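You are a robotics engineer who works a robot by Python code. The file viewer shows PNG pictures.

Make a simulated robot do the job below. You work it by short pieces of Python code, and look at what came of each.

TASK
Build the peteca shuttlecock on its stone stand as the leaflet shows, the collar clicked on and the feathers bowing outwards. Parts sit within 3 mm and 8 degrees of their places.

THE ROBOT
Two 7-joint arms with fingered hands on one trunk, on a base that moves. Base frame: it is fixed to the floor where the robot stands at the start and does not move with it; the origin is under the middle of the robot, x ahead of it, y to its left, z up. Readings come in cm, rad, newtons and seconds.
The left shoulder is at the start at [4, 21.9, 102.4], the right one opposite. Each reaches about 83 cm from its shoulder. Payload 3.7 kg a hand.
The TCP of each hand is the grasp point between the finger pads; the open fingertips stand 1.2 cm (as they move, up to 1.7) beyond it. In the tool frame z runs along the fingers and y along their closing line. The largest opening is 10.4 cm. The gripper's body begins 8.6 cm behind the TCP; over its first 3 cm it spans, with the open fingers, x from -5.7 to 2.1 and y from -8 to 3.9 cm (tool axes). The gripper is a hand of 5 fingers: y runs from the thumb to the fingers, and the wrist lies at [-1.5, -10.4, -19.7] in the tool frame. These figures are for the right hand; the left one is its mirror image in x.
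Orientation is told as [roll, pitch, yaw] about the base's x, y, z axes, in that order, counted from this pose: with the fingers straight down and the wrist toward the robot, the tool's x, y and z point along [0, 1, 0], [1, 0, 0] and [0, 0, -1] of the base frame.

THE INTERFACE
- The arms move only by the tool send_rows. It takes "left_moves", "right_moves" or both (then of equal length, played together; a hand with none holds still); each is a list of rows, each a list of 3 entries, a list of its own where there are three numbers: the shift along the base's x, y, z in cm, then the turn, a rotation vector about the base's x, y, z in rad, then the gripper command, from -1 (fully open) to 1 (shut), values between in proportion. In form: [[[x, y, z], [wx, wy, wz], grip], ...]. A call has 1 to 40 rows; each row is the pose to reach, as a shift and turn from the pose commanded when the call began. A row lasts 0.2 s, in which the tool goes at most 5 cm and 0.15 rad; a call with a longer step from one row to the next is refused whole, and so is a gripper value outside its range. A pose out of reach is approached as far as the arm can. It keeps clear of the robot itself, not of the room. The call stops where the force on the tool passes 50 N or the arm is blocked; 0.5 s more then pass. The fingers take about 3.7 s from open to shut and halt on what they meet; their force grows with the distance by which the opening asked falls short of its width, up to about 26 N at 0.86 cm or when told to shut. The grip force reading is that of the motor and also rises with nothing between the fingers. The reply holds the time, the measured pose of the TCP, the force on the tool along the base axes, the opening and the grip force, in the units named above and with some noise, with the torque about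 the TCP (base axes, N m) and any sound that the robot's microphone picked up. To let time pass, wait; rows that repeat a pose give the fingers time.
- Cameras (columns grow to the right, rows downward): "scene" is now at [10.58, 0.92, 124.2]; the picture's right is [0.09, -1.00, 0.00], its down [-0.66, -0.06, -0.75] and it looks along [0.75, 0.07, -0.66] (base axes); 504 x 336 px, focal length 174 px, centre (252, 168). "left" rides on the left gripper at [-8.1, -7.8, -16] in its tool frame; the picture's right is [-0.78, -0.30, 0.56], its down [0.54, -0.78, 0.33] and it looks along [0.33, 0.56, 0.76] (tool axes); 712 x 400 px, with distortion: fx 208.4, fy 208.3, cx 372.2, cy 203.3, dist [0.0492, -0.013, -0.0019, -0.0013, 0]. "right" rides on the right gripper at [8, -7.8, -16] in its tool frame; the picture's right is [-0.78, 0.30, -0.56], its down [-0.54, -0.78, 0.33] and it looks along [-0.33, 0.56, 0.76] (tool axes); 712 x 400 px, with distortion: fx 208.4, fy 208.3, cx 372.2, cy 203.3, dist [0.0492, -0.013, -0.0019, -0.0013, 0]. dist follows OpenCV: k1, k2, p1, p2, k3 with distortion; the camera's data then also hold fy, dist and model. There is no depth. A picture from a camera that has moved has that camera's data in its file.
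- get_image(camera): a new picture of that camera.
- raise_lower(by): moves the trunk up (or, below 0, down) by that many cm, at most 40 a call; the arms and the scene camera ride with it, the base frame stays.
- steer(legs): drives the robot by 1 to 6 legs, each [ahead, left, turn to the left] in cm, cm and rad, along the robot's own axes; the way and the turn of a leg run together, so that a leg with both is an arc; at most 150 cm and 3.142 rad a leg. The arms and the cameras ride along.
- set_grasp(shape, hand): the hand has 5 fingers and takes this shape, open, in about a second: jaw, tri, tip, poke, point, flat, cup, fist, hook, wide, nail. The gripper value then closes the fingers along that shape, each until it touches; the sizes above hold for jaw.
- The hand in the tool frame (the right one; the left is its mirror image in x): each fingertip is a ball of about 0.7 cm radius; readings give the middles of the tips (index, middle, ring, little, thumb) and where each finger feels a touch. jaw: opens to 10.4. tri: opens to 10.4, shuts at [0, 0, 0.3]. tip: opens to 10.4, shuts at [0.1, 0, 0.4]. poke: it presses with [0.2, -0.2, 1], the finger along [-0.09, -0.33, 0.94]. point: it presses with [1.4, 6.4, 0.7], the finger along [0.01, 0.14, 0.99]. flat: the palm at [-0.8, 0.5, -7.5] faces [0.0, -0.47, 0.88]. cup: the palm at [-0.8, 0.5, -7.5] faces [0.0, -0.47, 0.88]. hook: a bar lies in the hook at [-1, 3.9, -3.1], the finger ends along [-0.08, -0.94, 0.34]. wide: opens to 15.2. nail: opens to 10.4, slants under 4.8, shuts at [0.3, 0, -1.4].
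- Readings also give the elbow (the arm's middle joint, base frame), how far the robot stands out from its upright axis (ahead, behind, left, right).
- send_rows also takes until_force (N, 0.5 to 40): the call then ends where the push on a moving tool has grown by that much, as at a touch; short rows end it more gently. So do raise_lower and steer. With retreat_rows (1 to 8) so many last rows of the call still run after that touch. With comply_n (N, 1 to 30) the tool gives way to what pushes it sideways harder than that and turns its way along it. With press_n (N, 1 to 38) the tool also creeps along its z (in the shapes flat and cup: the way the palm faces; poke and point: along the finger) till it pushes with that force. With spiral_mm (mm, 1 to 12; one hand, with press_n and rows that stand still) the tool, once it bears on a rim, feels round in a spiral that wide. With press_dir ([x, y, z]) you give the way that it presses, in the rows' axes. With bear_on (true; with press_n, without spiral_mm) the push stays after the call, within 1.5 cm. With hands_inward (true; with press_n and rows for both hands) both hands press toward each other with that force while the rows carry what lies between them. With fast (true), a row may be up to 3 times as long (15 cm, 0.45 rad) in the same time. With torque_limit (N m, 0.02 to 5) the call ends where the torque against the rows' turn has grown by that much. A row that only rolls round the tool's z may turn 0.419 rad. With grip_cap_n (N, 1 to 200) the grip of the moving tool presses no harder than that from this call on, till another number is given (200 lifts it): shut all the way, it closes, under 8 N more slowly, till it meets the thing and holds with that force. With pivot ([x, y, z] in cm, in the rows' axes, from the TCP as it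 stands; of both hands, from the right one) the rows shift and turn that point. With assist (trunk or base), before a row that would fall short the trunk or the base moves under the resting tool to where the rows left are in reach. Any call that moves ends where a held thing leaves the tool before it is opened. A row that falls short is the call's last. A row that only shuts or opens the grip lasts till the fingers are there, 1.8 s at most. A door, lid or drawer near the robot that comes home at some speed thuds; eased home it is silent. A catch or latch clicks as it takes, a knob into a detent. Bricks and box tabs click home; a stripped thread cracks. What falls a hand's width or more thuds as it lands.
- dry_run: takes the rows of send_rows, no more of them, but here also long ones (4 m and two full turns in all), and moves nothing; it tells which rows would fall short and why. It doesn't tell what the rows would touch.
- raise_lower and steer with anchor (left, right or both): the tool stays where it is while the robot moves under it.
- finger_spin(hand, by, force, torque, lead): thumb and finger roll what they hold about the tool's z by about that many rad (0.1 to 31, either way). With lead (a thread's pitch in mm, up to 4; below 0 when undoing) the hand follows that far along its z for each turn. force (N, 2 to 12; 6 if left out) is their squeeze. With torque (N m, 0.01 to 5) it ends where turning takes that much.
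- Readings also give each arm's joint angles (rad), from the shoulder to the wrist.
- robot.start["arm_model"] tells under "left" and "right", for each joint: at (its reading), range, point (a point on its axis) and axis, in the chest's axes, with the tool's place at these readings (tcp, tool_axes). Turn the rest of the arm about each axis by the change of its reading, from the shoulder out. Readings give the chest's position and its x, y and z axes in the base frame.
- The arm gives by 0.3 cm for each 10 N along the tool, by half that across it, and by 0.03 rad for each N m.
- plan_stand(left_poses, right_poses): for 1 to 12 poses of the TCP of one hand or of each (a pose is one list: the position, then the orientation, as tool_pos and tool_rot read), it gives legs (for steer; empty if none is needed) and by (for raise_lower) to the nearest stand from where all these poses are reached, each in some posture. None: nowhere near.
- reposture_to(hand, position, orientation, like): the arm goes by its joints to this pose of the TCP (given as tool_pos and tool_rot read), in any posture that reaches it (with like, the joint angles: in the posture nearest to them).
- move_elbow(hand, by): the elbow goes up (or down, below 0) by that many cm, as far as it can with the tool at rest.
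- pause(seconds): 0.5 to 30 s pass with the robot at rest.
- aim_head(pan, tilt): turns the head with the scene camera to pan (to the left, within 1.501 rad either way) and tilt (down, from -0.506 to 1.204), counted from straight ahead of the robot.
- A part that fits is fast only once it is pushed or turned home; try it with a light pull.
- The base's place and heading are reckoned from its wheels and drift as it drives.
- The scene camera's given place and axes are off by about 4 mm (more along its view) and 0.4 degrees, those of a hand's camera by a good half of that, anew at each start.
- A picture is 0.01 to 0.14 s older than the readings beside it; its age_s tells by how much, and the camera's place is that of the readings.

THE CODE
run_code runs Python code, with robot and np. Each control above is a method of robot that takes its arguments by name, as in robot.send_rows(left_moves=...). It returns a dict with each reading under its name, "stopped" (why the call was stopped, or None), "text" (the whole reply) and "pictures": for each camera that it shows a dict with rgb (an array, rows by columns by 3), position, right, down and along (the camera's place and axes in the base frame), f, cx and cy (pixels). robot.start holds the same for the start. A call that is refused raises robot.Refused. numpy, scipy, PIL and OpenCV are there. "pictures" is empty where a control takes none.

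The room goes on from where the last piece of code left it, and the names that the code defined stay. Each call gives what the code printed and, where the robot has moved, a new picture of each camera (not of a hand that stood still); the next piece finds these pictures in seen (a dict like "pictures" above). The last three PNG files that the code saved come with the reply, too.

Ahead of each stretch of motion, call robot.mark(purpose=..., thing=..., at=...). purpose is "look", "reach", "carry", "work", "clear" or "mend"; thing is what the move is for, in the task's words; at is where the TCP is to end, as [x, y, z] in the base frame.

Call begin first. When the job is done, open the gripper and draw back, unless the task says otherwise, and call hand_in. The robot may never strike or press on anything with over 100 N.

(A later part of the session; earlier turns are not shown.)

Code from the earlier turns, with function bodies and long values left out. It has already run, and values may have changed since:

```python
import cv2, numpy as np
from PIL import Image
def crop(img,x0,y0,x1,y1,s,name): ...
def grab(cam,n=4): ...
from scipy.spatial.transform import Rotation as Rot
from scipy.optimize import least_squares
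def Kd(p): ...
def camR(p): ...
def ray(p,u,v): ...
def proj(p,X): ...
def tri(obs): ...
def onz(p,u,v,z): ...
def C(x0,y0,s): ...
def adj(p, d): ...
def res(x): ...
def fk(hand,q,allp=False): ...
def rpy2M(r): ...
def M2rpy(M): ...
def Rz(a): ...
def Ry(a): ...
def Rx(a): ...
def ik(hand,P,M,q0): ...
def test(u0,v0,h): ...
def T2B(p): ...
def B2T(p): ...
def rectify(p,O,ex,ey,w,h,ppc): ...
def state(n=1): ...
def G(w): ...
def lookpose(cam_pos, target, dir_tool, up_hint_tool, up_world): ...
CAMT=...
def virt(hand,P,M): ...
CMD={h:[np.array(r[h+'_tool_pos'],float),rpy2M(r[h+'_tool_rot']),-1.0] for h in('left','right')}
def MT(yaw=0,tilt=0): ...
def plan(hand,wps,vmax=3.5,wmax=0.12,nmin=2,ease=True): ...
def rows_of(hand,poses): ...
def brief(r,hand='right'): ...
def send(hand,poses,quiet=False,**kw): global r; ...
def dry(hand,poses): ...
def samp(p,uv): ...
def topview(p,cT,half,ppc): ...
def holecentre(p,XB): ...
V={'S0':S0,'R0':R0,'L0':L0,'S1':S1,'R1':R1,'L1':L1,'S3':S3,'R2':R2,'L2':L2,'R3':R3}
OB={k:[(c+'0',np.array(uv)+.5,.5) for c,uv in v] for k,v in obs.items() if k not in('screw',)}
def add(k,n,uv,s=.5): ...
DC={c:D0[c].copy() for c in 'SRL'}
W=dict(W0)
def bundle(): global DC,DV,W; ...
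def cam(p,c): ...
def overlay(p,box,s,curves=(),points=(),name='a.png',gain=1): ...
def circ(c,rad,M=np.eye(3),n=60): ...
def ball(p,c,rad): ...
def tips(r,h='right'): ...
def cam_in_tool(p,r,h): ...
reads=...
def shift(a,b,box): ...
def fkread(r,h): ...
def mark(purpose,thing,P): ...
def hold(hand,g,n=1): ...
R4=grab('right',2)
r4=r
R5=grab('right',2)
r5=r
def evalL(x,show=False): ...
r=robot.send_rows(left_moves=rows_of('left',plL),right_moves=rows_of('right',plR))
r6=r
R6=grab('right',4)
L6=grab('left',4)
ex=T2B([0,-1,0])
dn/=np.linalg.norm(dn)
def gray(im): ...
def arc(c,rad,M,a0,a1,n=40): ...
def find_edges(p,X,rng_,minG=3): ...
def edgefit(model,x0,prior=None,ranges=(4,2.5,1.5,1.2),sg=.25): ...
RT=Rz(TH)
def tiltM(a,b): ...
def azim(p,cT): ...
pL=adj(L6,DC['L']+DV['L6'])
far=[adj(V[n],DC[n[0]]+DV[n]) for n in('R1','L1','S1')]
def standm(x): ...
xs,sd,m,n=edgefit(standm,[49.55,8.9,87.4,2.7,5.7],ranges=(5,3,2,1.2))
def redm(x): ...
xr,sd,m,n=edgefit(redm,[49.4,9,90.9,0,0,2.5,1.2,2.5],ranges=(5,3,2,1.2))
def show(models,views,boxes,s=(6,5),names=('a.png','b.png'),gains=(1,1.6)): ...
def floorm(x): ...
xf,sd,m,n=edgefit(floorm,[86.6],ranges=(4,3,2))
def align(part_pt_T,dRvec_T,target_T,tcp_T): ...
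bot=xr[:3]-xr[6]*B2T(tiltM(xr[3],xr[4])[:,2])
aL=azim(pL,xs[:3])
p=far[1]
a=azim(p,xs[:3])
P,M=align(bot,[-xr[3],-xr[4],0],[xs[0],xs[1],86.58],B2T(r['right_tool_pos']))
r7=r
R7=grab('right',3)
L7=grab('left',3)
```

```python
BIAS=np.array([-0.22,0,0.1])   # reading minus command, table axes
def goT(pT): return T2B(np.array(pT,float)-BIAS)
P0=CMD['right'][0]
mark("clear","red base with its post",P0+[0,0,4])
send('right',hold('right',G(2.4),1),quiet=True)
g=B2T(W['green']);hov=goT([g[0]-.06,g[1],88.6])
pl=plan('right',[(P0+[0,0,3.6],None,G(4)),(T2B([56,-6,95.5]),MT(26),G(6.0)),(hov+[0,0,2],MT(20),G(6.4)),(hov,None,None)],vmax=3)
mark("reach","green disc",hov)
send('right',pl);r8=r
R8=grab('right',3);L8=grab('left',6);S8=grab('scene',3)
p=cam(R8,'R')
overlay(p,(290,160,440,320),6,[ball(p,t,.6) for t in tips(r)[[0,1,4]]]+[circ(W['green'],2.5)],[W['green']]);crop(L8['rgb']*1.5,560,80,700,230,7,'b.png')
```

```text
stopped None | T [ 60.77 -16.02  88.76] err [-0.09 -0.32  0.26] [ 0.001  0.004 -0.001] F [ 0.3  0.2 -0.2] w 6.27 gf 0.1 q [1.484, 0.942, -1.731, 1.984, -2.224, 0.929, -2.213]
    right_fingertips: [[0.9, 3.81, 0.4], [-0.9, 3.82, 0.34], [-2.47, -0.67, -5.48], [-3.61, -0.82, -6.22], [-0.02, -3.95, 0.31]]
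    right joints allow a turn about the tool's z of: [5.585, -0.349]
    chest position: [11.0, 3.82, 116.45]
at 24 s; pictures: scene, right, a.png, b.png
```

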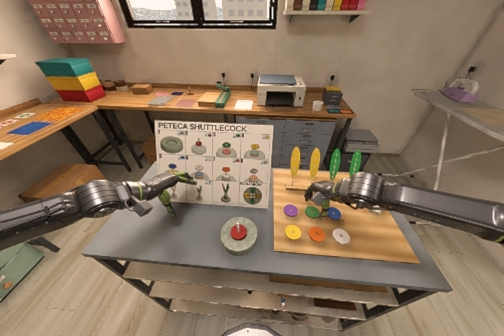

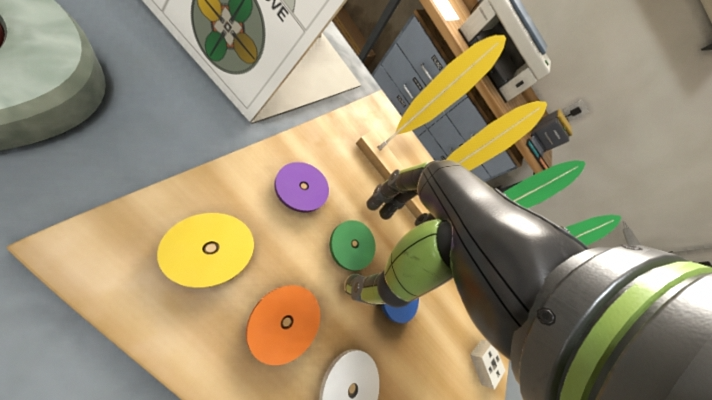

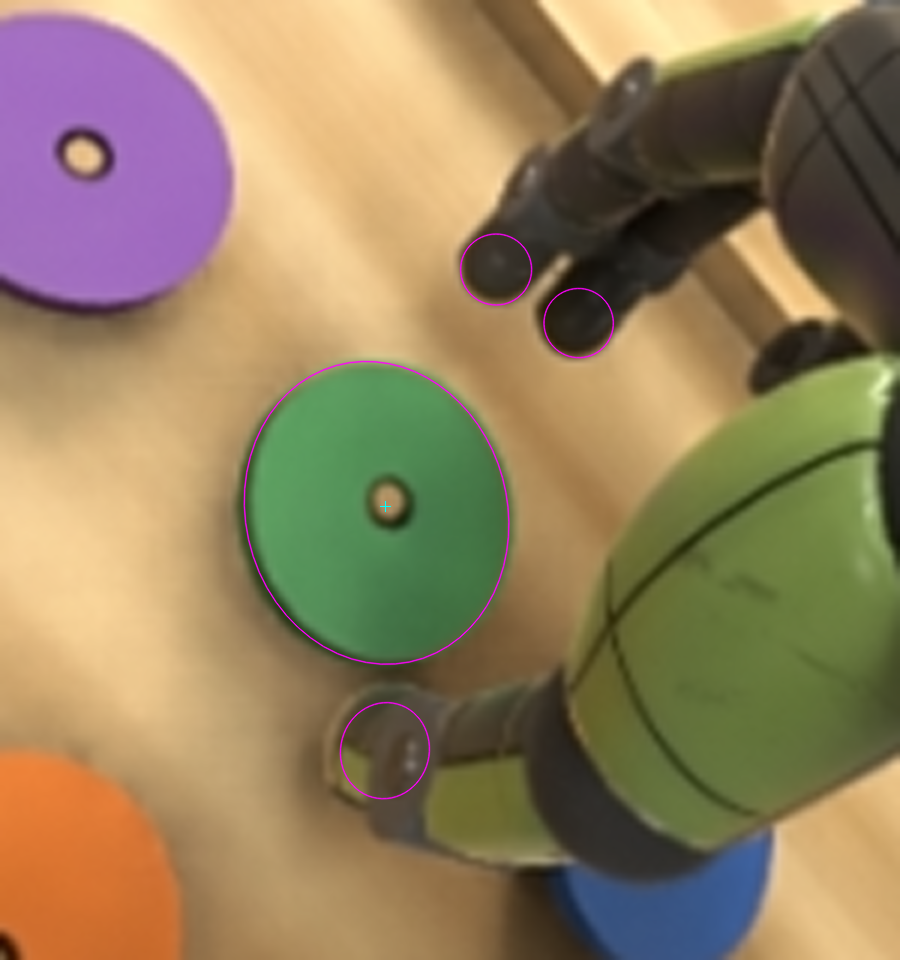

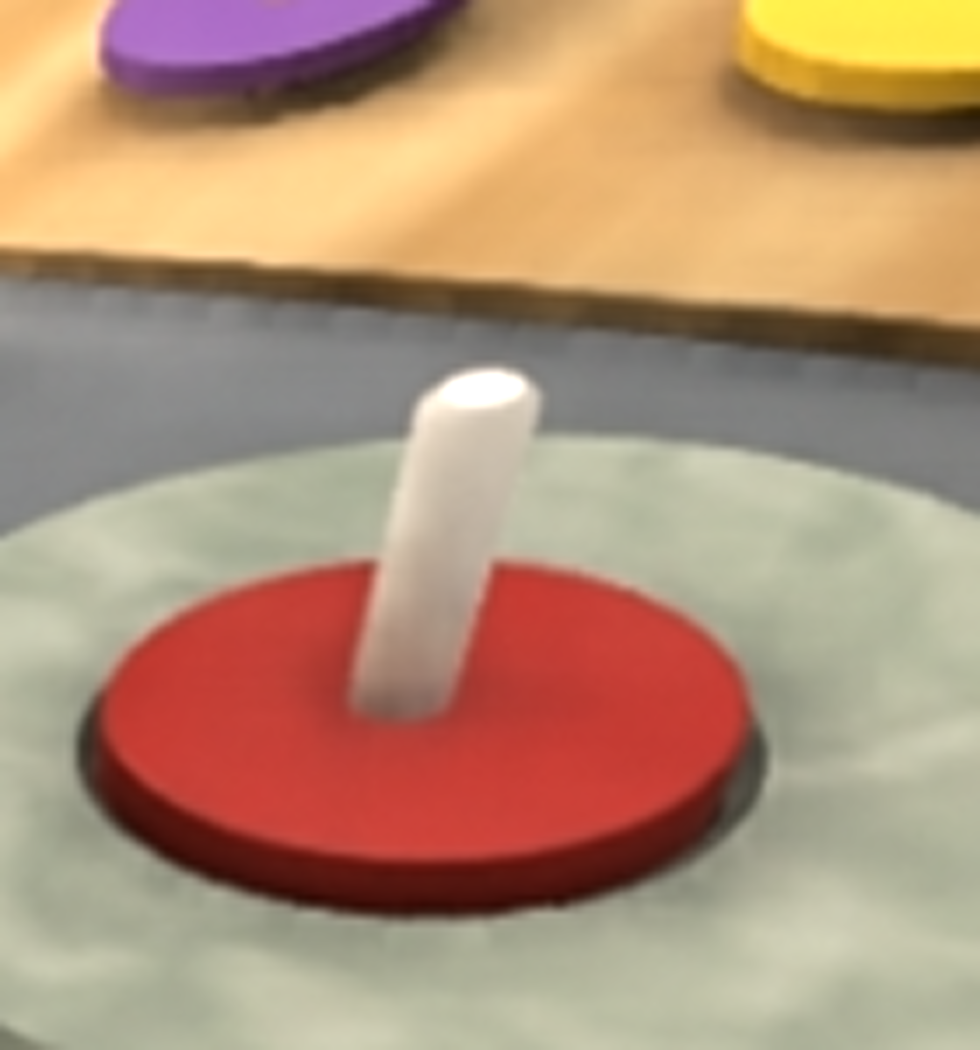

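```python
def orth(M): U,_,Vt=np.linalg.svd(M);return U@Vt
reads+=[(R4,r4),(R5,r5),(R6,r6),(R7,r7),(R8,r8)]
ci=[cam_in_tool(p,rr,'right') for p,rr in reads]
print(np.mean([c[0] for c in ci],0),np.std([c[0] for c in ci],0))
CAMT['right']=(np.array([8.04,-7.82,-16.02]),orth(np.mean([c[1] for c in ci],0)))
def tool_of(p):
    t,A=CAMT['right'];M=camR(p).T@A;return p['position']-M@t,M
V.update({'R8':R8,'R7':R7})
for k in('purple','green','yellow','orange'): OB[k].append(('R8',holecentre(cam(R8,'R'),W[k]),.25))
for k in('purple','green','yellow'): OB[k].append(('R7',holecentre(cam(R7,'R'),W[k]),.25))
bundle()
pR8=adj(R8,DC['R']+DV['R8']);Pt,Mt=tool_of(adj(R8,DV['R8']));print('tool',B2T(Pt),'green in tool',Mt.T@(W['green']-Pt))
pL6=adj(L6,DC['L']+DV['L6']);pL=dict(pL6);pL['rgb']=L8['rgb']
print(shift(L6,L8,(440,60,540,150)),shift(L6,L8,(530,210,700,265)))
def discL(k):
    def m(x):
        c=T2B([x[0],x[1],W[k][2]]);a=azim(pL,B2T(c));return [(pL,arc(c,2.5,RT,a-170,a+10)),(pL,arc(c-[0,0,x[2]],2.5,RT,a-75,a+10))]
    return m
for k in('yellow','purple'): print(k,edgefit(discL(k),np.r_[B2T(W[k])[:2],.55],ranges=(3,2,1.2)))
```

```text
[  8.05   -7.812 -16.006] [0.067 0.039 0.076]
{'S': array([ 0.0788, -0.3122, -0.0274,  0.0079, -0.0019, -0.0013]), 'R': array([-0.2115,  0.1091,  0.1226,  0.0012,  0.0033,  0.0016]), 'L': array([-0.0903,  0.0324, -0.2115, -0.0037, -0.0025, -0.0029])} 
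sd [[0.0933 0.1481 0.0997 0.0018 0.0015 0.0012]
 [0.0801 0.0975 0.1013 0.001  0.0014 0.0012]
 [0.1135 0.0965 0.0949 0.0017 0.0013 0.0013]] odo [-0.139  0.007 -0.002] rms 0.4798642464050731
purple [60.71 -8.11 86.29] [0.07 0.09 0.12]
green [ 60.75 -15.64  86.25] [0.07 0.08 0.12]
blue [ 61.01 -23.15  86.18] [0.07 0.09 0.14]
yellow [52.25 -8.23 86.28] [0.07 0.08 0.12]
orange [ 52.35 -15.72  86.28] [0.07 0.08 0.14]
white [ 52.41 -23.34  86.22] [0.09 0.1  0.15]
postbase [ 68.25 -22.76  86.33] [0.26 0.18 0.29]
posttop [ 68.17 -22.72  90.96] [0.12 0.11 0.2 ]
y1foot [72.75 -9.46 86.41] [0.12 0.11 0.19]
y2foot [ 72.93 -17.    86.35] [0.15 0.1  0.2 ]
g2foot [ 73.04 -32.01  86.36] [0.3  0.21 0.28]
y1tip [ 78.18  -9.29 101.71] [0.28 0.11 0.2 ]
y2tip [ 78.36 -16.76 101.56] [0.21 0.1  0.15]
boardFL [46.25 -2.34 84.82] [0.1  0.1  0.25]
leafBR [61.83  0.14 84.64] [0.08 0.1  0.14]
leafTR [ 76.8    0.1  110.67] [0.41 0.13 0.24]
g1tip [ 78.99 -24.41 101.3 ] [0.66 0.18 0.32]
g2tip [ 79.1  -31.92 101.24] [0.38 0.21 0.2 ]
collar [ 64.39 -38.44  86.64] [0.13 0.18 0.21]
boardBL [84.32 -1.79 84.78] [0.27 0.22 0.32]
roll [179.04 -39.88  82.81] [3.08 0.27 0.85]
lf0 [ 72.11  36.18 103.34] [0.11 0.12 0.12]
lf1 [ 72.17  26.15 103.31] [0.08 0.1  0.12]
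lf2 [ 72.25  16.18 103.29] [0.08 0.1  0.12]
lf3 [ 72.43   6.   103.42] [0.08 0.09 0.12]
lf4 [67.77 36.02 95.94] [0.09 0.11 0.14]
lf5 [67.68 25.96 95.55] [0.08 0.1  0.12]
lf6 [67.72 16.17 95.46] [0.08 0.09 0.12]
lf7 [67.79  6.16 95.42] [0.07 0.09 0.12]
lf8 [63.64 36.01 88.79] [0.09 0.11 0.14]
lf9 [63.7  25.98 88.67] [0.08 0.1  0.13]
lf10 [63.81 16.17 88.7 ] [0.07 0.09 0.12]
lf11 [64.04  6.   88.93] [0.07 0.09 0.12]
lf12 [ 75.21  37.83 108.79] [0.11 0.12 0.12]
lf13 [ 75.32  28.02 108.78] [0.08 0.11 0.12]
lf14 [ 75.4   19.14 108.77] [0.08 0.1  0.12]
lf15 [ 75.56  11.08 108.93] [0.08 0.09 0.12]
lf16 [ 70.43  31.3  100.42] [0.09 0.11 0.13]
lf17 [ 70.49  21.45 100.35] [0.08 0.1  0.12]
lf18 [70.37 11.53 99.97] [0.08 0.09 0.12]
lf19 [66.   31.31 92.73] [0.08 0.11 0.13]
tool [ 60.732 -15.892  88.671] green in tool [0.221 0.108 2.419]
(array([0.062, 0.026], dtype=float32), 0.9988156427198207) (array([0.115, 0.181], dtype=float32), 0.9931307214413798)
yellow (array([52.212, -8.259,  0.606]), array([0.007, 0.01 , 0.009]), 0.06977746657026972, 80)
purple (array([60.67 , -8.136,  0.618]), array([0.012, 0.014, 0.014]), 0.08103545880420043, 80)
at 24 s; pictures: none, as the robot has not moved
```

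```python
def grip_disc(name,cB,Pt,Mt):
    d=cB-(Pt+Mt@[0,0,0.03]);P=CMD['right'][0]+d;print('shift',B2T(d))
    assert np.linalg.norm(d[:2])<.8 and -3.2<d[2]<-1.5
    mark("reach",name+" disc",P)
    send('right',plan('right',[(P+[0,0,1.0],None,G(6.1)),(P,None,G(5.8))],vmax=.9),quiet=True)
    send('right',hold('right',1.0,2),grip_cap_n=9)
grip_disc('green',W['green'],Pt,Mt);r9=r
R9=grab('right',3);p=cam(R9,'R')
overlay(p,(290,160,440,320),6,[ball(p,t,.6) for t in tips(r)[[0,1,4]]]+[circ(W['green'],2.5)],[W['green']]);
```

```text
shift [ 0.017  0.25  -2.388]
stopped None | T [ 60.63 -15.63  86.3 ] err [-0.25 -0.18  0.19] [ 0.001  0.004 -0.001] F [1.1 0.2 0.1] w 4.18 gf 8.5 q [1.428, 0.922, -1.742, 1.96, -2.293, 0.901, -2.176]
    right_mean force: [0.08, 0.05, 0.23]
    right_fingertips: [[0.77, 2.77, 0.43], [-0.89, 2.79, 0.35], [-2.49, -0.68, -6.21], [-3.59, -0.69, -6.79], [0.04, -3.04, 0.29]]
    right_touch: [[0.67, 2.22, 0.4], [-0.69, 2.24, 0.49], -, -, [-0.11, -2.49, 0.22]]
    right joints allow a turn about the tool's z of: [5.585, -0.349]
    chest position: [11.02, 3.83, 116.43]
at 27 s; pictures: scene, right, a.png
```

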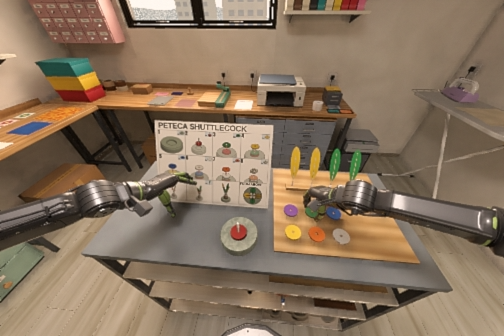

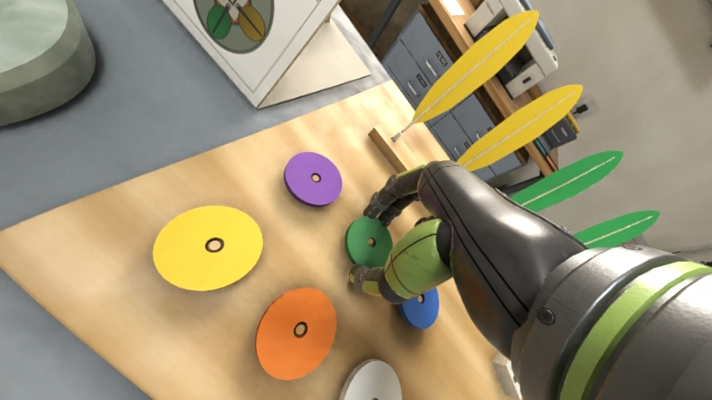

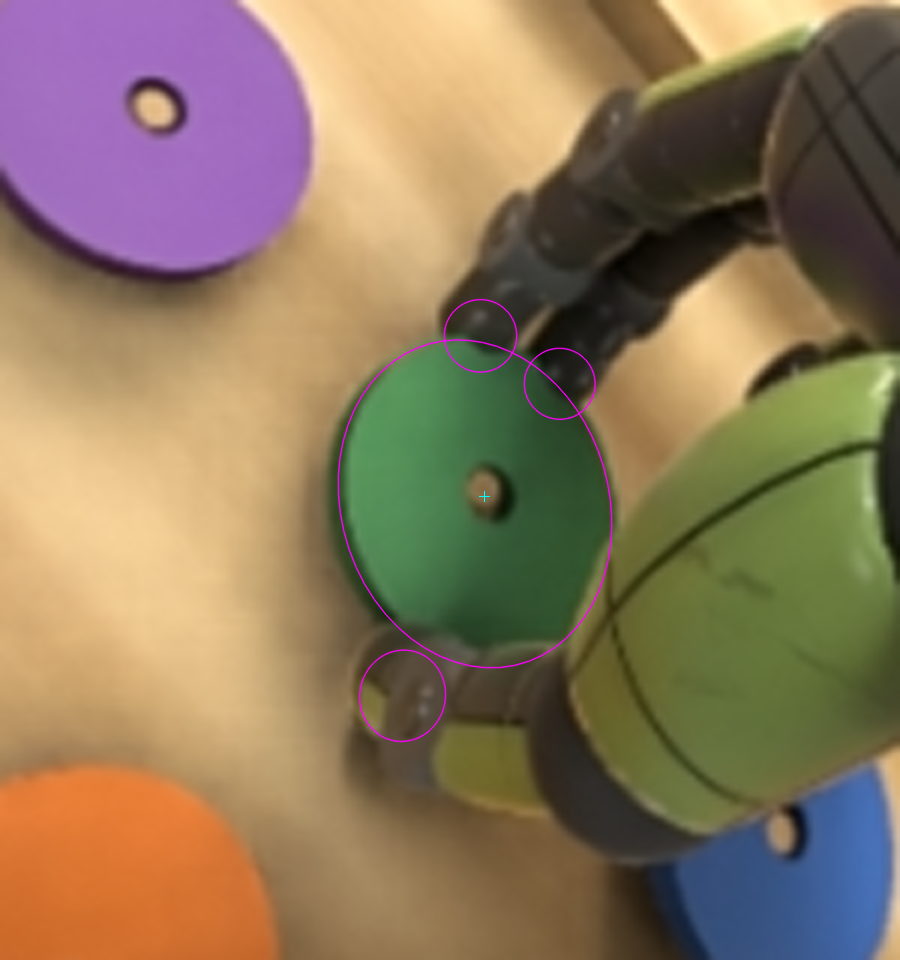

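```python
LREF=dict(pL6);LREF['rgb']=L6['rgb']
TRK=[(450,90,540,160),(410,135,470,205),(380,95,440,170),(335,35,395,110),(400,0,460,55),(270,85,335,150),(185,130,275,200),(522,205,580,255),(590,222,700,270)]
def trackL(pic,verbose=False):
    """left camera pose for a new picture, from the shift of fixed patches against the reference picture"""
    Xs=[];uvs=[];nl=np.cross(ex,dn)
    for b in TRK:
        try: d,c_=shift(LREF,pic,b)
        except cv2.error: continue
        if c_<.9: continue
        u,v=(b[0]+b[2])/2,(b[1]+b[3])/2;o,rr=ray(LREF,u,v)
        Xs.append(onz(LREF,u,v,86) if b[1]>200 else o+rr*((W['lf11']-o)@nl)/(rr@nl));uvs.append([u+d[0],v+d[1],.15 if b[1]>200 else .04])
    uvs=np.array(uvs);s=least_squares(lambda d:np.r_[((proj(adj(LREF,d),Xs)-uvs[:,:2])/uvs[:,2:]).ravel(),d/[.05,.05,.05,.001,.001,.001]],np.zeros(6),loss='soft_l1',x_scale='jac')
    if verbose: print(len(Xs),s.x.round(4))
    q=adj(LREF,s.x);q['rgb']=pic['rgb'];return q
pL=trackL(L8,True)
def sil(p,c0,c1,rad,n=25):
    a=c1-c0;e=np.cross(a,c0-p['position']);e/=np.linalg.norm(e);t=np.linspace(0,1,n)[:,None]
    return [(p,c0+t*a+rad*e),(p,c0+t*a-rad*e)]
def redL(x):
    c=T2B(x[:3]);return [(pL,arc(c,2.5,RT,0,355,90))]+sil(pL,c+[0,0,.4],c+[0,0,4.2],x[3])
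xb,sd,m,n=edgefit(redL,[49.75,8.9,88.0,.37],ranges=(4,2.5,1.2));print('red',xb,sd,m,n)
def topL(x):
    c=T2B([xb[0],xb[1],x[0]]);return [(pL,arc(c,x[1],RT,0,350,30))]
xt,sd,m,n=edgefit(topL,[xb[2]+4.6,.27],ranges=(2.5,1.5,1.2));print('top',xt,sd,m,n)
POST=np.r_[xb[:2],xt[0]];ZRED=xb[2]
overlay(pL,(560,110,700,230),7,[X for q,X in redL(xb)+topL(xt)],gain=1.4,name='c.png')
assert 92.2<POST[2]<93.1
def carry_disc(name,cmdT):
    P0=CMD['right'][0];p0=B2T(P0);e=np.array(cmdT);mid=(p0+e)/2;mid[2]=e[2]+1.0
    pl=plan('right',[(P0+[0,0,1.2],None,None)],vmax=.6,ease=False);keep=CMD['right'];CMD['right']=list(pl[-1])
    pl+=plan('right',[(P0+[0,0,3.0],None,None),(T2B(mid),MT(28),None),(T2B(e),MT(35),None)],vmax=3);CMD['right']=keep
    mark("carry",name+" disc",pl[-1][0]);send('right',pl)
carry_disc('green',POST+[.3+.1,.07,1.3]);r10=r
R10=grab('right',3);L10=grab('left',4)
crop(R10['rgb'],280,170,430,320,6,'a.png');crop(L10['rgb']*1.5,540,50,712,230,6,'b.png')
```

```text
9 [ 0.018 -0.019 -0.01  -0.    -0.001  0.001]
red [49.852  8.82  87.832  0.413] [0.008 0.021 0.024 0.003] 0.07135873588738688 134
top [92.405  0.287] [0.005 0.004] 0.0726865679075728 30
stopped None | T [50.17  8.82 93.84] err [-0.08 -0.07  0.14] [0.006 0.004 0.001] F [-0.3  0.1 -0.3] w 4.18 gf 8.9 q [1.566, 0.29, -1.656, 2.063, -2.234, 1.264, -1.854]
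    right_fingertips: [[0.96, 2.64, 0.41], [-0.89, 2.79, 0.35], [-2.47, -0.43, -6.55], [-3.73, -0.44, -6.93], [0.16, -2.94, 0.4]]
    right_touch: [[0.77, 2.23, 0.4], [-0.73, 2.27, 0.39], -, -, [-0.11, -2.53, 0.33]]
    right joints allow a turn about the tool's z of: [5.934, -0.698]
    chest position: [10.93, 3.93, 116.16]
at 31 s; pictures: scene, right, c.png, a.png, b.png
```

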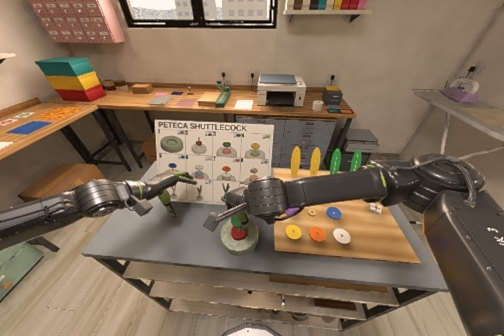

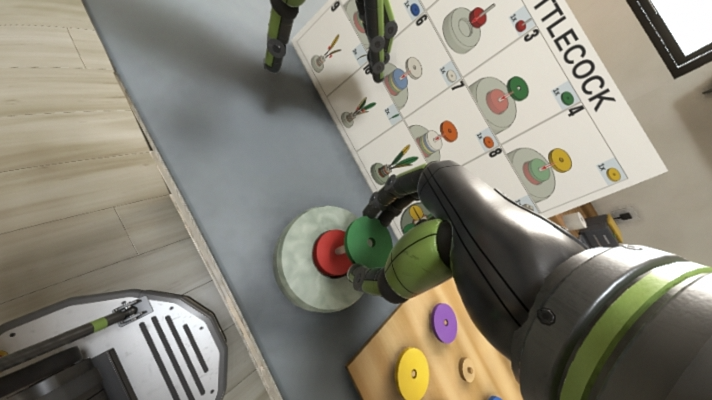

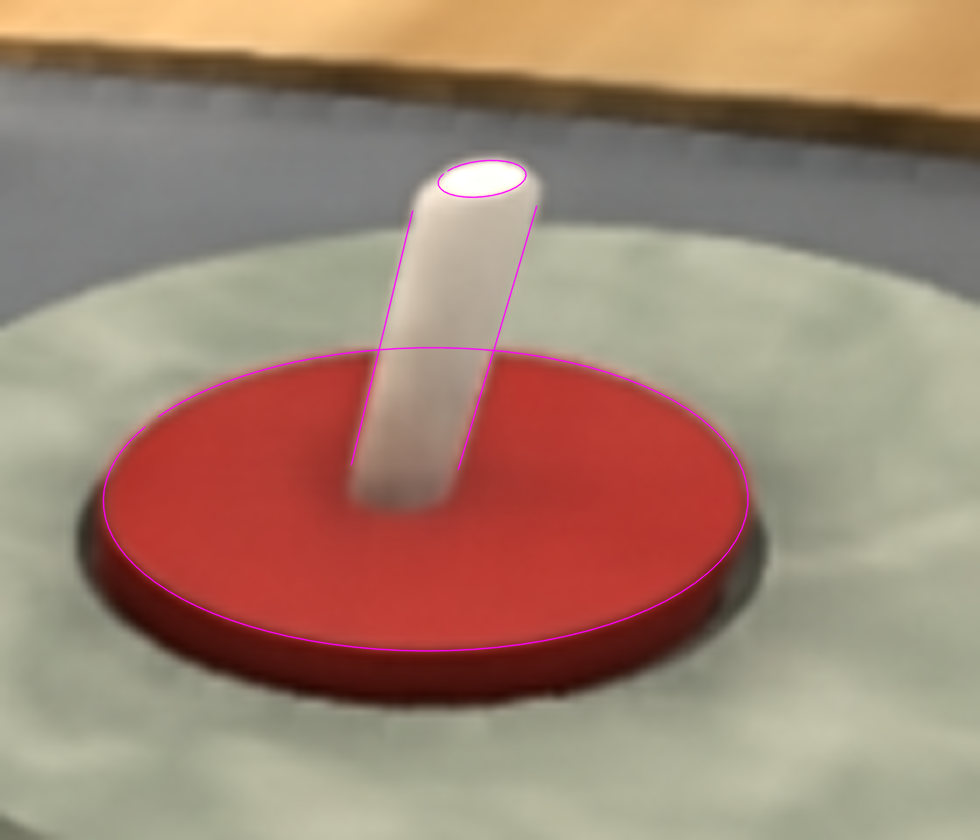

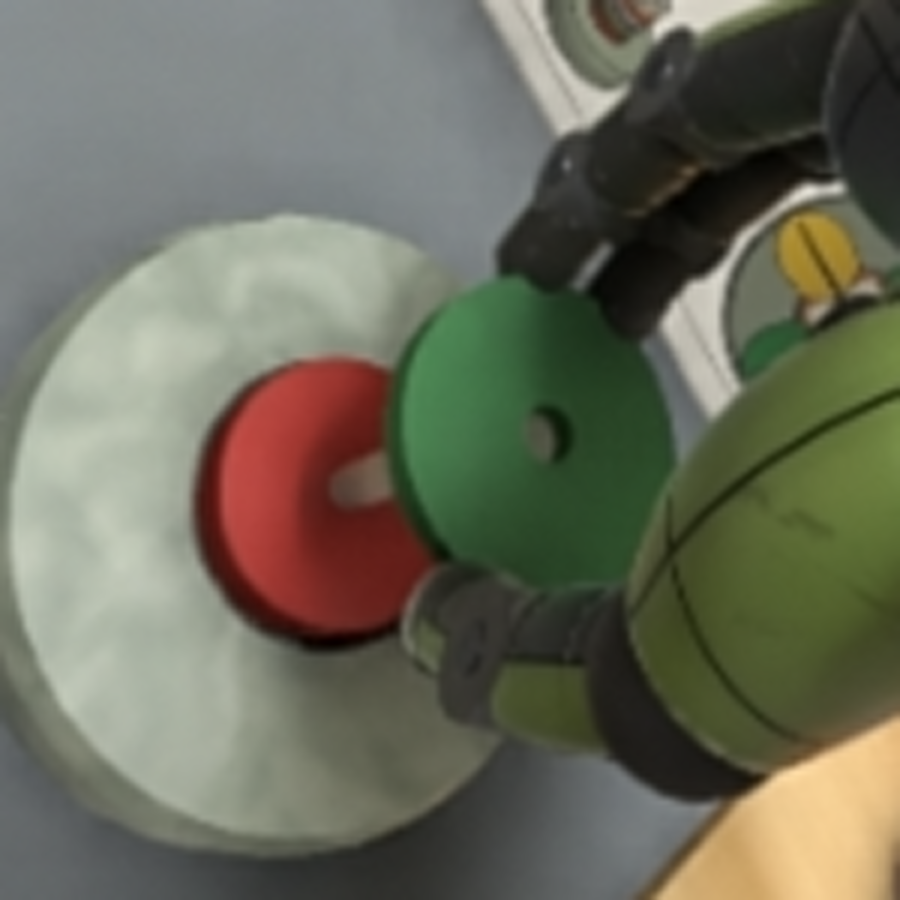

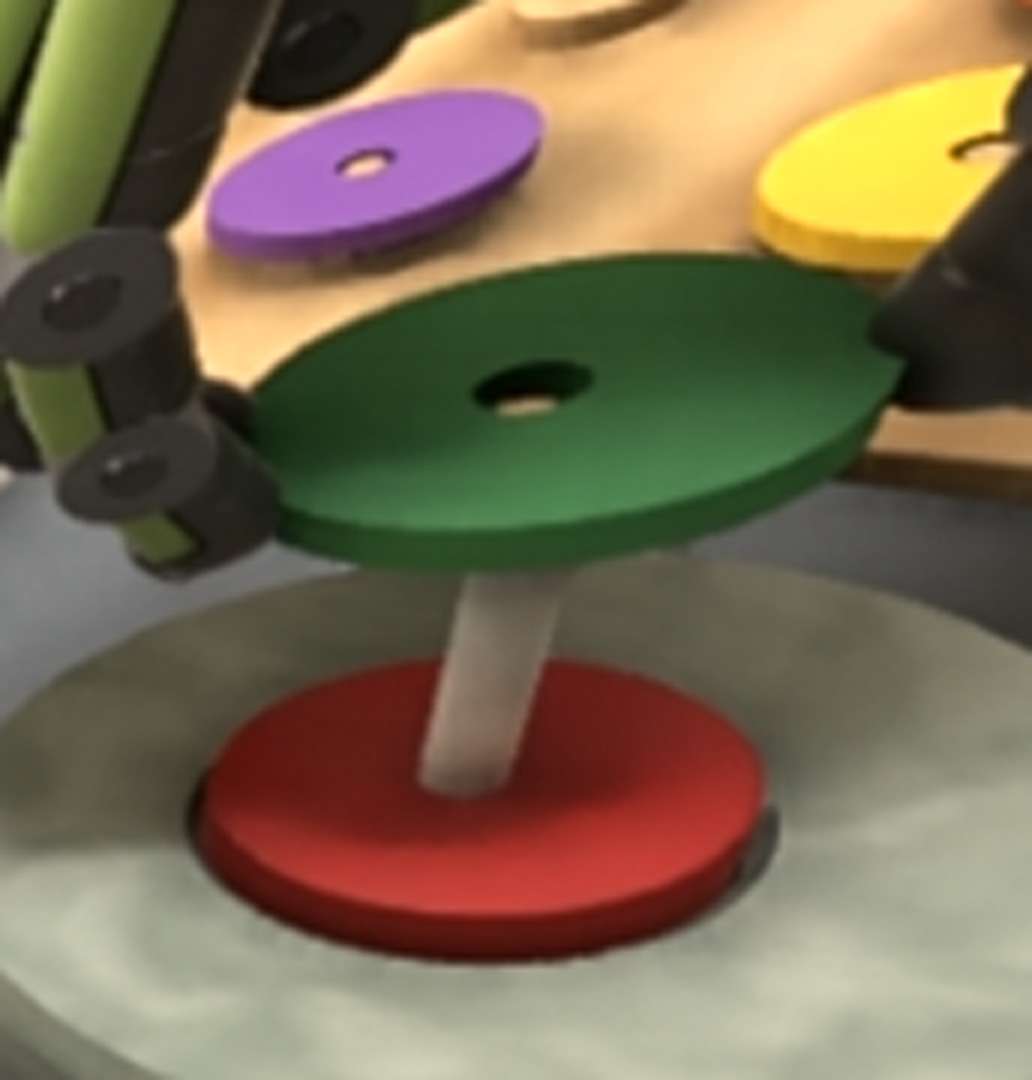

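```python
def fit_hover(Rp,Lp,ztop,draw=True,dz_hint=0.03):
    """x: stack top centre(0:3), held disc top centre(3:6), tilt(6:8), radius(8), hole radius(9), right camera shift(10:12), stack radius(12)"""
    pL=trackL(Lp);pR0=cam(Rp,'R');Pt,Mt=tool_of(Rp);c0=B2T(Pt+Mt@[0,-.1,dz_hint])
    def model(x):
        pR=adj(pR0,np.r_[x[10],x[11],0,0,0,0]);c=T2B(x[:3]);d=T2B(x[3:6]);M=tiltM(x[6],x[7]);aL=azim(pL,x[:3]);aR=azim(pR,x[:3]);gap=c0[2]-ztop
        wl=160 if gap>5 else 115 if gap>4 else 85;wr=(100,105) if gap>5 else (85,90) if gap>4 else (65,80)
        o=[(pL,arc(c,x[12],RT,aL-wl,aL+wl,60)),(pR,arc(c,x[12],RT,aR-wr[1],aR+wr[0],40)),
           (pL,arc(d,x[8],M,aL-40,aL+70,30)),(pL,arc(d,x[8],M,aL+125,aL+250,30)),(pL,arc(d-.6*M[:,2],x[8],M,aL-40,aL+70,30)),(pL,arc(d,x[9],M,aL+60,aL+300,16)),
           (pR,arc(d,x[8],M,aR-110,aR+20,25)),(pR,arc(d,x[8],M,aR+140,aR+178,10)),(pR,arc(d,x[9],M,aR+80,aR+280,12)),(pR,arc(d-.6*M[:,2],x[8],M,aR-65,aR+15,15))]
        return o
    x,sd,m,n=edgefit(model,np.r_[POST[:2],ztop,c0,0,0,2.47,.45,0,0,2.49],prior=np.array([.3,.3,.3,.5,.5,.3,.1,.1,.1,.05,.15,.15,.05]),ranges=(3,2.2,1.6,1.2,1.0))
    print('stack',x[:3],'disc',x[3:6],'tilt',x[6:8],'radii',x[[8,9,12]],'cam',x[10:12],'med',round(m,3),'tool',B2T(Pt));print('sd',sd[:8])
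    if draw:
        ms=model(x);a=overlay(ms[1][0],(305,205,405,290),7,[X for q,X in ms if q is not pL],name=None);b=overlay(pL,(570,85,700,204),5,[X for q,X in ms if q is pL],name=None,gain=1.5)
        Image.fromarray(np.hstack([a,b])).save('a.png')
    return x,B2T(Pt)
xh,tcpT=fit_hover(R10,L10,ZRED+.1)
```

```text
stack [49.756  9.038 88.093] disc [50.176  8.689 93.953] tilt [0.001 0.012] radii [2.475 0.442 2.469] cam [-0.067 -0.056] med 0.114 tool [50.218  8.742 93.793]
sd [0.038 0.093 0.103 0.04  0.096 0.074 0.003 0.004]
at 31 s; pictures: a.png
```

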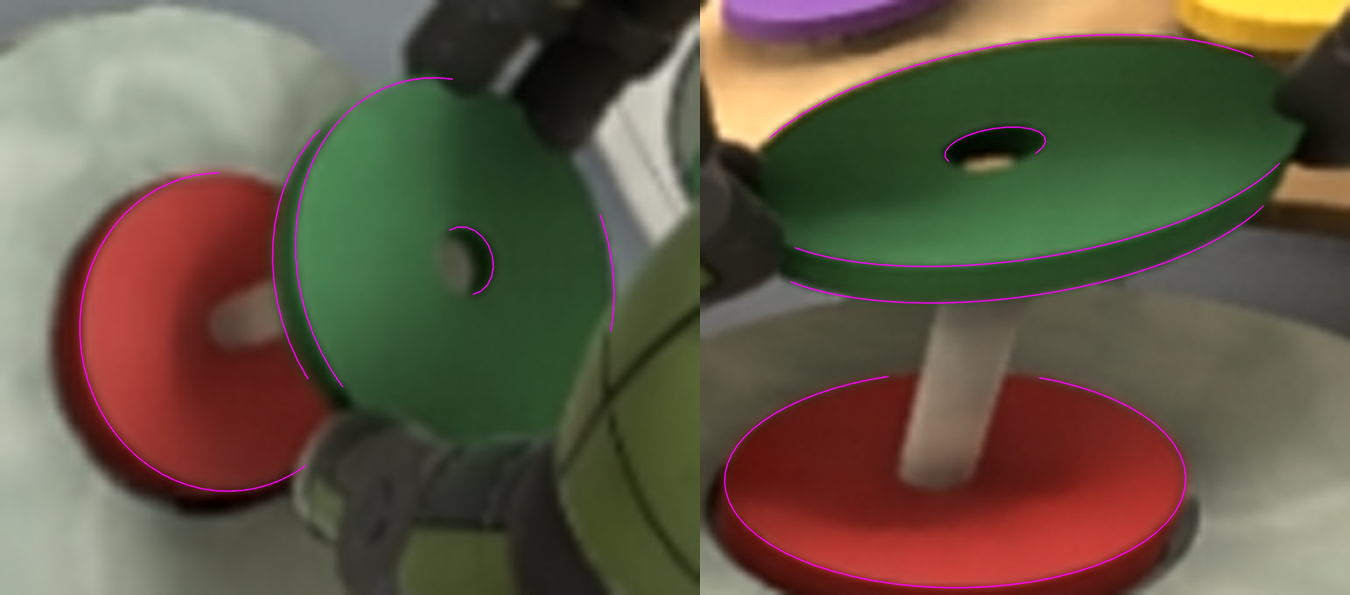

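```python
ZRED=88.02;POST=np.array([49.78,8.98,ZRED+4.53])
def to_axis(name,x,tcpT,nstack,gap=.25,level=True):
    ptop=x[2]-.6*nstack+4.53
    P,M=align(x[3:6],[-x[6],-x[7],0] if level else [0,0,0],[x[0],x[1],ptop+gap+.6],tcpT);print('shift',B2T(P-CMD['right'][0]))
    assert np.linalg.norm(P-CMD['right'][0])<1.5
    mark("carry",name+" disc",P);send('right',plan('right',[(P,M,None)],vmax=.5))
to_axis('green',xh,tcpT,0)
R11=grab('right',3);L11=grab('left',4)
xh,tcpT=fit_hover(R11,L11,ZRED,dz_hint=-.1);print('offset',xh[3:6]-xh[:3])
```

```text
shift [-0.419  0.349 -0.48 ]
stopped None | T [49.56  9.12 93.49] err [-0.27 -0.12  0.27] [-0.001  0.005  0.002] F [ 0.6 -0.8  0.2] w 4.14 gf 8.7 q [1.56, 0.269, -1.667, 2.072, -2.257, 1.283, -1.827]
    right_fingertips: [[0.96, 2.64, 0.41], [-0.89, 2.79, 0.35], [-2.47, -0.43, -6.55], [-3.73, -0.44, -6.93], [0.02, -2.94, 0.27]]
    right_touch: [[0.73, 2.21, 0.44], [-0.72, 2.3, 0.37], -, -, [-0.25, -2.49, 0.27]]
    right joints allow a turn about the tool's z of: [5.934, -0.698]
    chest position: [10.93, 3.94, 116.16]
stack [49.776  8.98  88.019] disc [49.653  8.894 93.475] tilt [-0.002  0.003] radii [2.498 0.444 2.479] cam [-0.021  0.117] med 0.118 tool [49.612  9.167 93.477]
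sd [0.039 0.095 0.106 0.038 0.097 0.078 0.003 0.003]
offset [-0.123 -0.086  5.456]
at 32 s; pictures: scene, right, a.png
```

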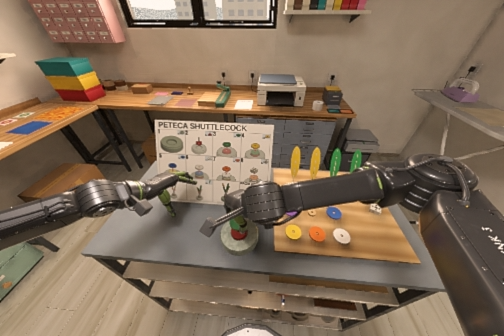

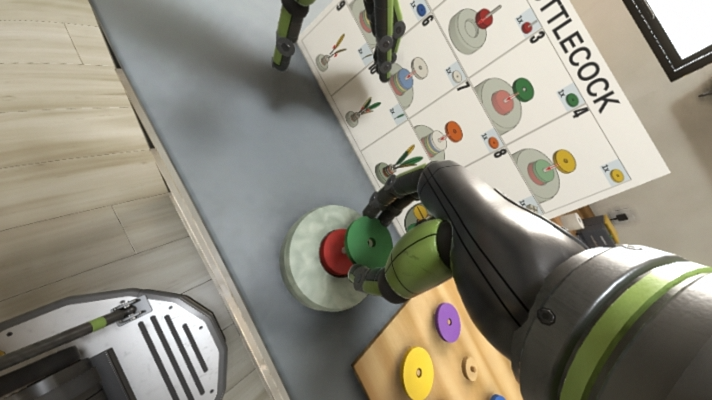

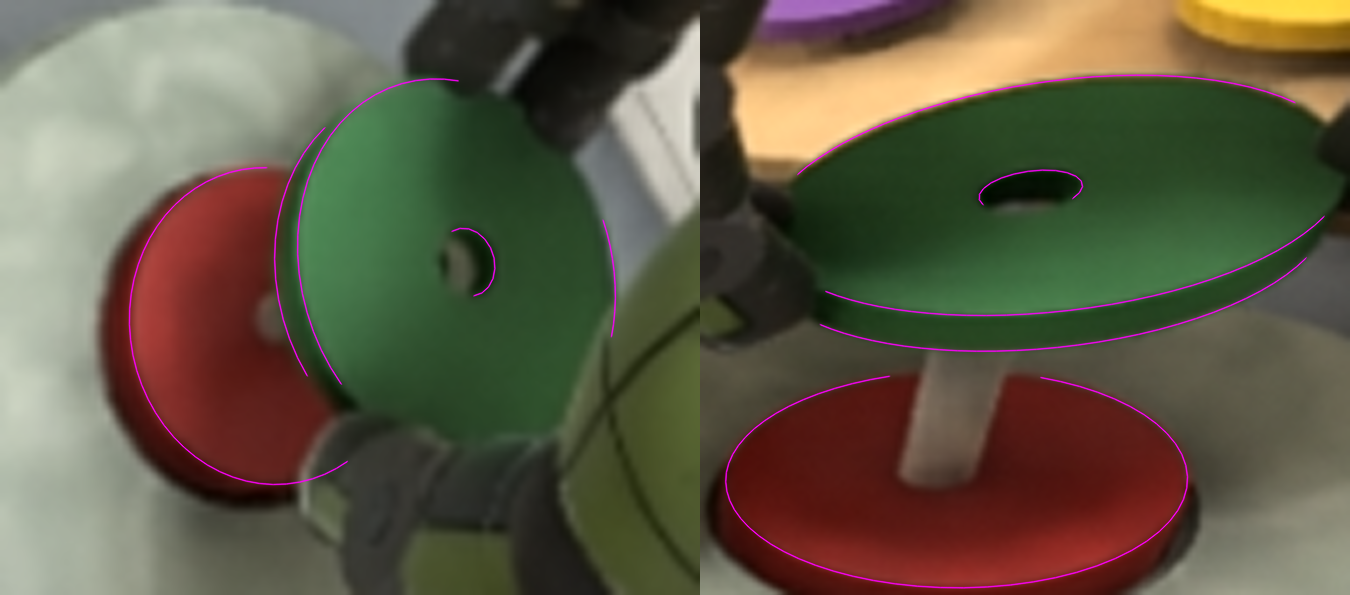

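```python
def slide_down(name,x,leave=.12,gain=.9):
    off=x[3:6]-x[:3];P0,M0,g=CMD['right'];corr=T2B([-gain*off[0],-gain*off[1],0]);tot=off[2]-.6-leave
    gap=x[5]-.6-(POST[2]+x[2]-(ZRED+.6*round((x[2]-ZRED)/.6)))
    zs=[min(.05,gap/3)];
    while zs[-1]<gap-.35: zs.append(zs[-1]+.25)
    while zs[-1]<gap+.45: zs.append(zs[-1]+.14)
    n=int(np.ceil((tot-.3-zs[-1])/.45));zs+=list(np.linspace(zs[-1],tot-.3,n+1)[1:])+[tot-.1,tot]
    pl=[(P0+corr-[0,0,z],M0,g) for z in zs]
    mark("carry",name+" disc",pl[-1][0]);send('right',pl,until_force=3.5)
def peek():
    global Rn,Ln
    Rn=grab('right',3);Ln=grab('left',4)
    a=overlay(Rn,(305,205,405,290),7,name=None);b=overlay(Ln,(565,100,695,219),5,name=None,gain=1.5);Image.fromarray(np.hstack([a,b])).save('a.png')
slide_down('green',xh);peek()
```

```text
stopped None | T [49.68  9.22 88.56] err [-0.27 -0.1   0.07] [-0.001  0.005  0.002] F [ 0.5 -0.4  2.2] w 4.14 gf 9.0 q [1.47, 0.26, -1.749, 2.035, -2.391, 1.234, -1.801]
    right_fingertips: [[0.96, 2.64, 0.41], [-0.89, 2.79, 0.35], [-2.47, -0.43, -6.55], [-3.73, -0.44, -6.93], [0.02, -2.94, 0.27]]
    right_touch: [[0.74, 2.28, 0.37], [-0.75, 2.29, 0.42], -, -, [-0.24, -2.49, 0.32]]
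    right joints allow a turn about the tool's z of: [5.236, -0.698]
    chest position: [10.92, 3.94, 116.16]
at 36 s; pictures: scene, right, a.png
```

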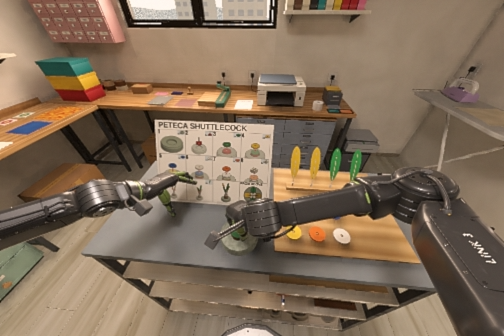

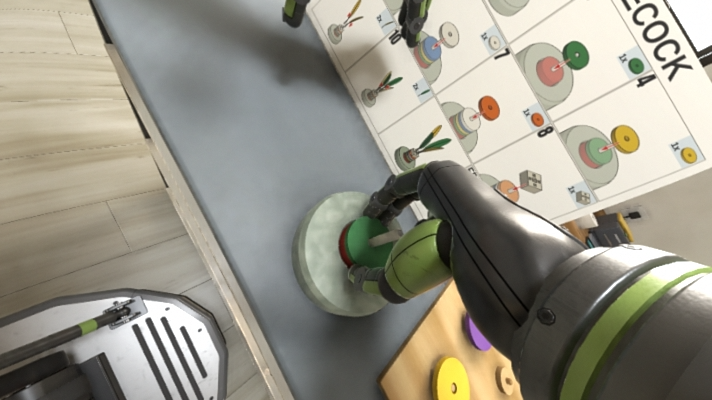

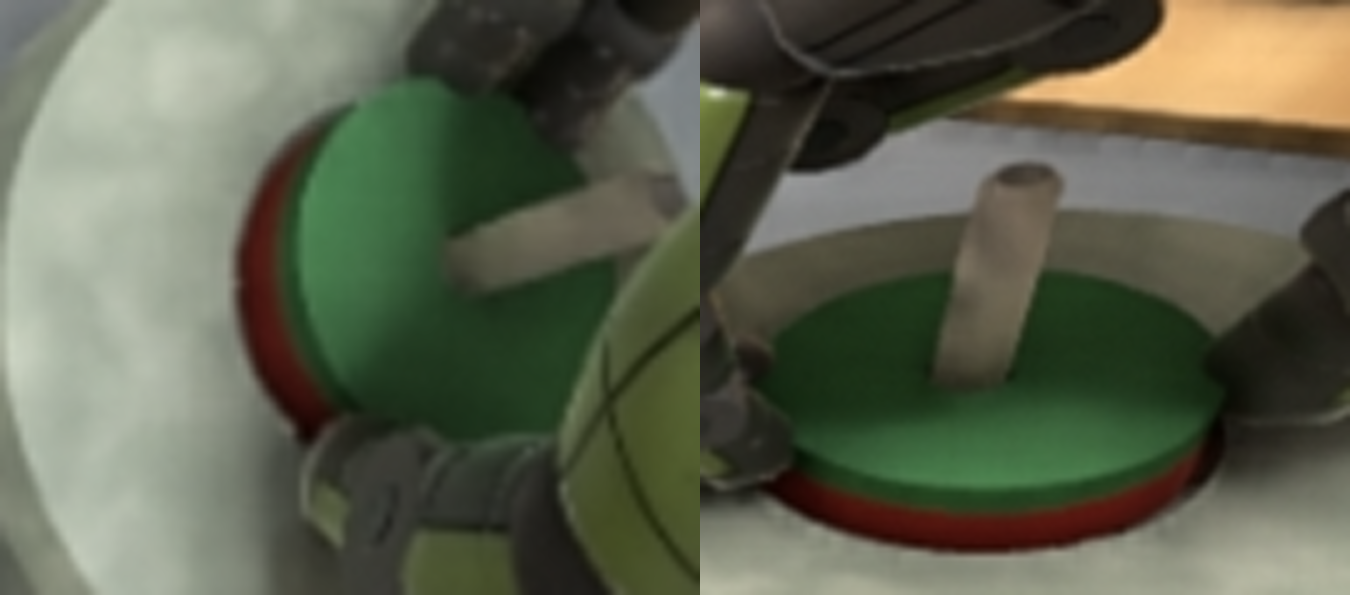

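```python
GOOD=[B2T(CMD['right'][0]),CMD['right'][1].copy()];print(GOOD[0])
def release_and_hover(prev,name,yaw=20):
    P0=CMD['right'][0];top=np.r_[P0[:2],94.6]
    mark("clear",prev+" disc",top)
    send('right',hold('right',G(6.2),1),quiet=True)
    g=B2T(W[name]);hov=T2B([g[0]+.2,g[1]+.25,88.5]);mid=(top+hov)/2;mid[2]=95.2
    pl=plan('right',[(top,None,G(6.3)),(mid,MT((35+yaw)/2),None),(hov+[0,0,2],MT(yaw),None),(hov,None,None)],vmax=3)
    assert 'every row' in dry('right',pl)
    mark("reach",name+" disc",hov);send('right',pl)
def locate(name):
    global Rn,Ln
    Rn=grab('right',3);Ln=grab('left',4);p=cam(Rn,'R');Pt,Mt=tool_of(Rn)
    Pm=(Pt+np.array(r['right_tool_pos']))/2;p['position']=p['position']+Pm-Pt
    c=onz(p,*holecentre(p,W[name]),86.25);print(name,B2T(c),'in tool',Mt.T@(c-Pm))
    a=overlay(p,(305,190,425,309),5,[ball(p,t,.6) for t in tips(r)[[0,1,4]]]+[circ(c,2.5)],[c],name=None);b=overlay(Ln,(565,100,695,219),5,name=None,gain=1.5);Image.fromarray(np.hstack([a,b])).save('a.png')
    KEEP.append((name,Rn,r));return c,Pm,Mt
KEEP=[]
release_and_hover('green','yellow',25)
c,Pm,Mt=locate('yellow')
```

```text
[49.943  9.316 88.489]
12 rows: every row is in reach
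right fingertips at the last pose, as now bent (base frame): [[55.1, 6.5, 88.2], [56.2, 5.1, 88.2], [53.7, 1.1, 94.3], [54.2, 0.2, 94.9], [49.6, 1.1, 88.4]]
stopped None | T [52.2  -8.12 88.7 ] err [-0.25 -0.14  0.2 ] [ 0.003  0.004 -0.   ] F [-0.2  0.1 -0.1] w 6.23 gf 0.1 q [1.449, 0.829, -1.737, 2.267, -2.403, 1.133, -1.934]
    right_fingertips: [[0.96, 3.76, 0.3], [-0.89, 3.79, 0.38], [-2.49, -0.68, -5.48], [-3.54, -0.85, -6.14], [-0.02, -3.89, 0.32]]
    right joints allow a turn about the tool's z of: [5.411, -0.698]
    chest position: [10.94, 3.78, 116.25]
yellow [52.395 -8.236 86.25 ] in tool [-0.239  0.194  2.502]
at 40 s; pictures: scene, right, a.png
```

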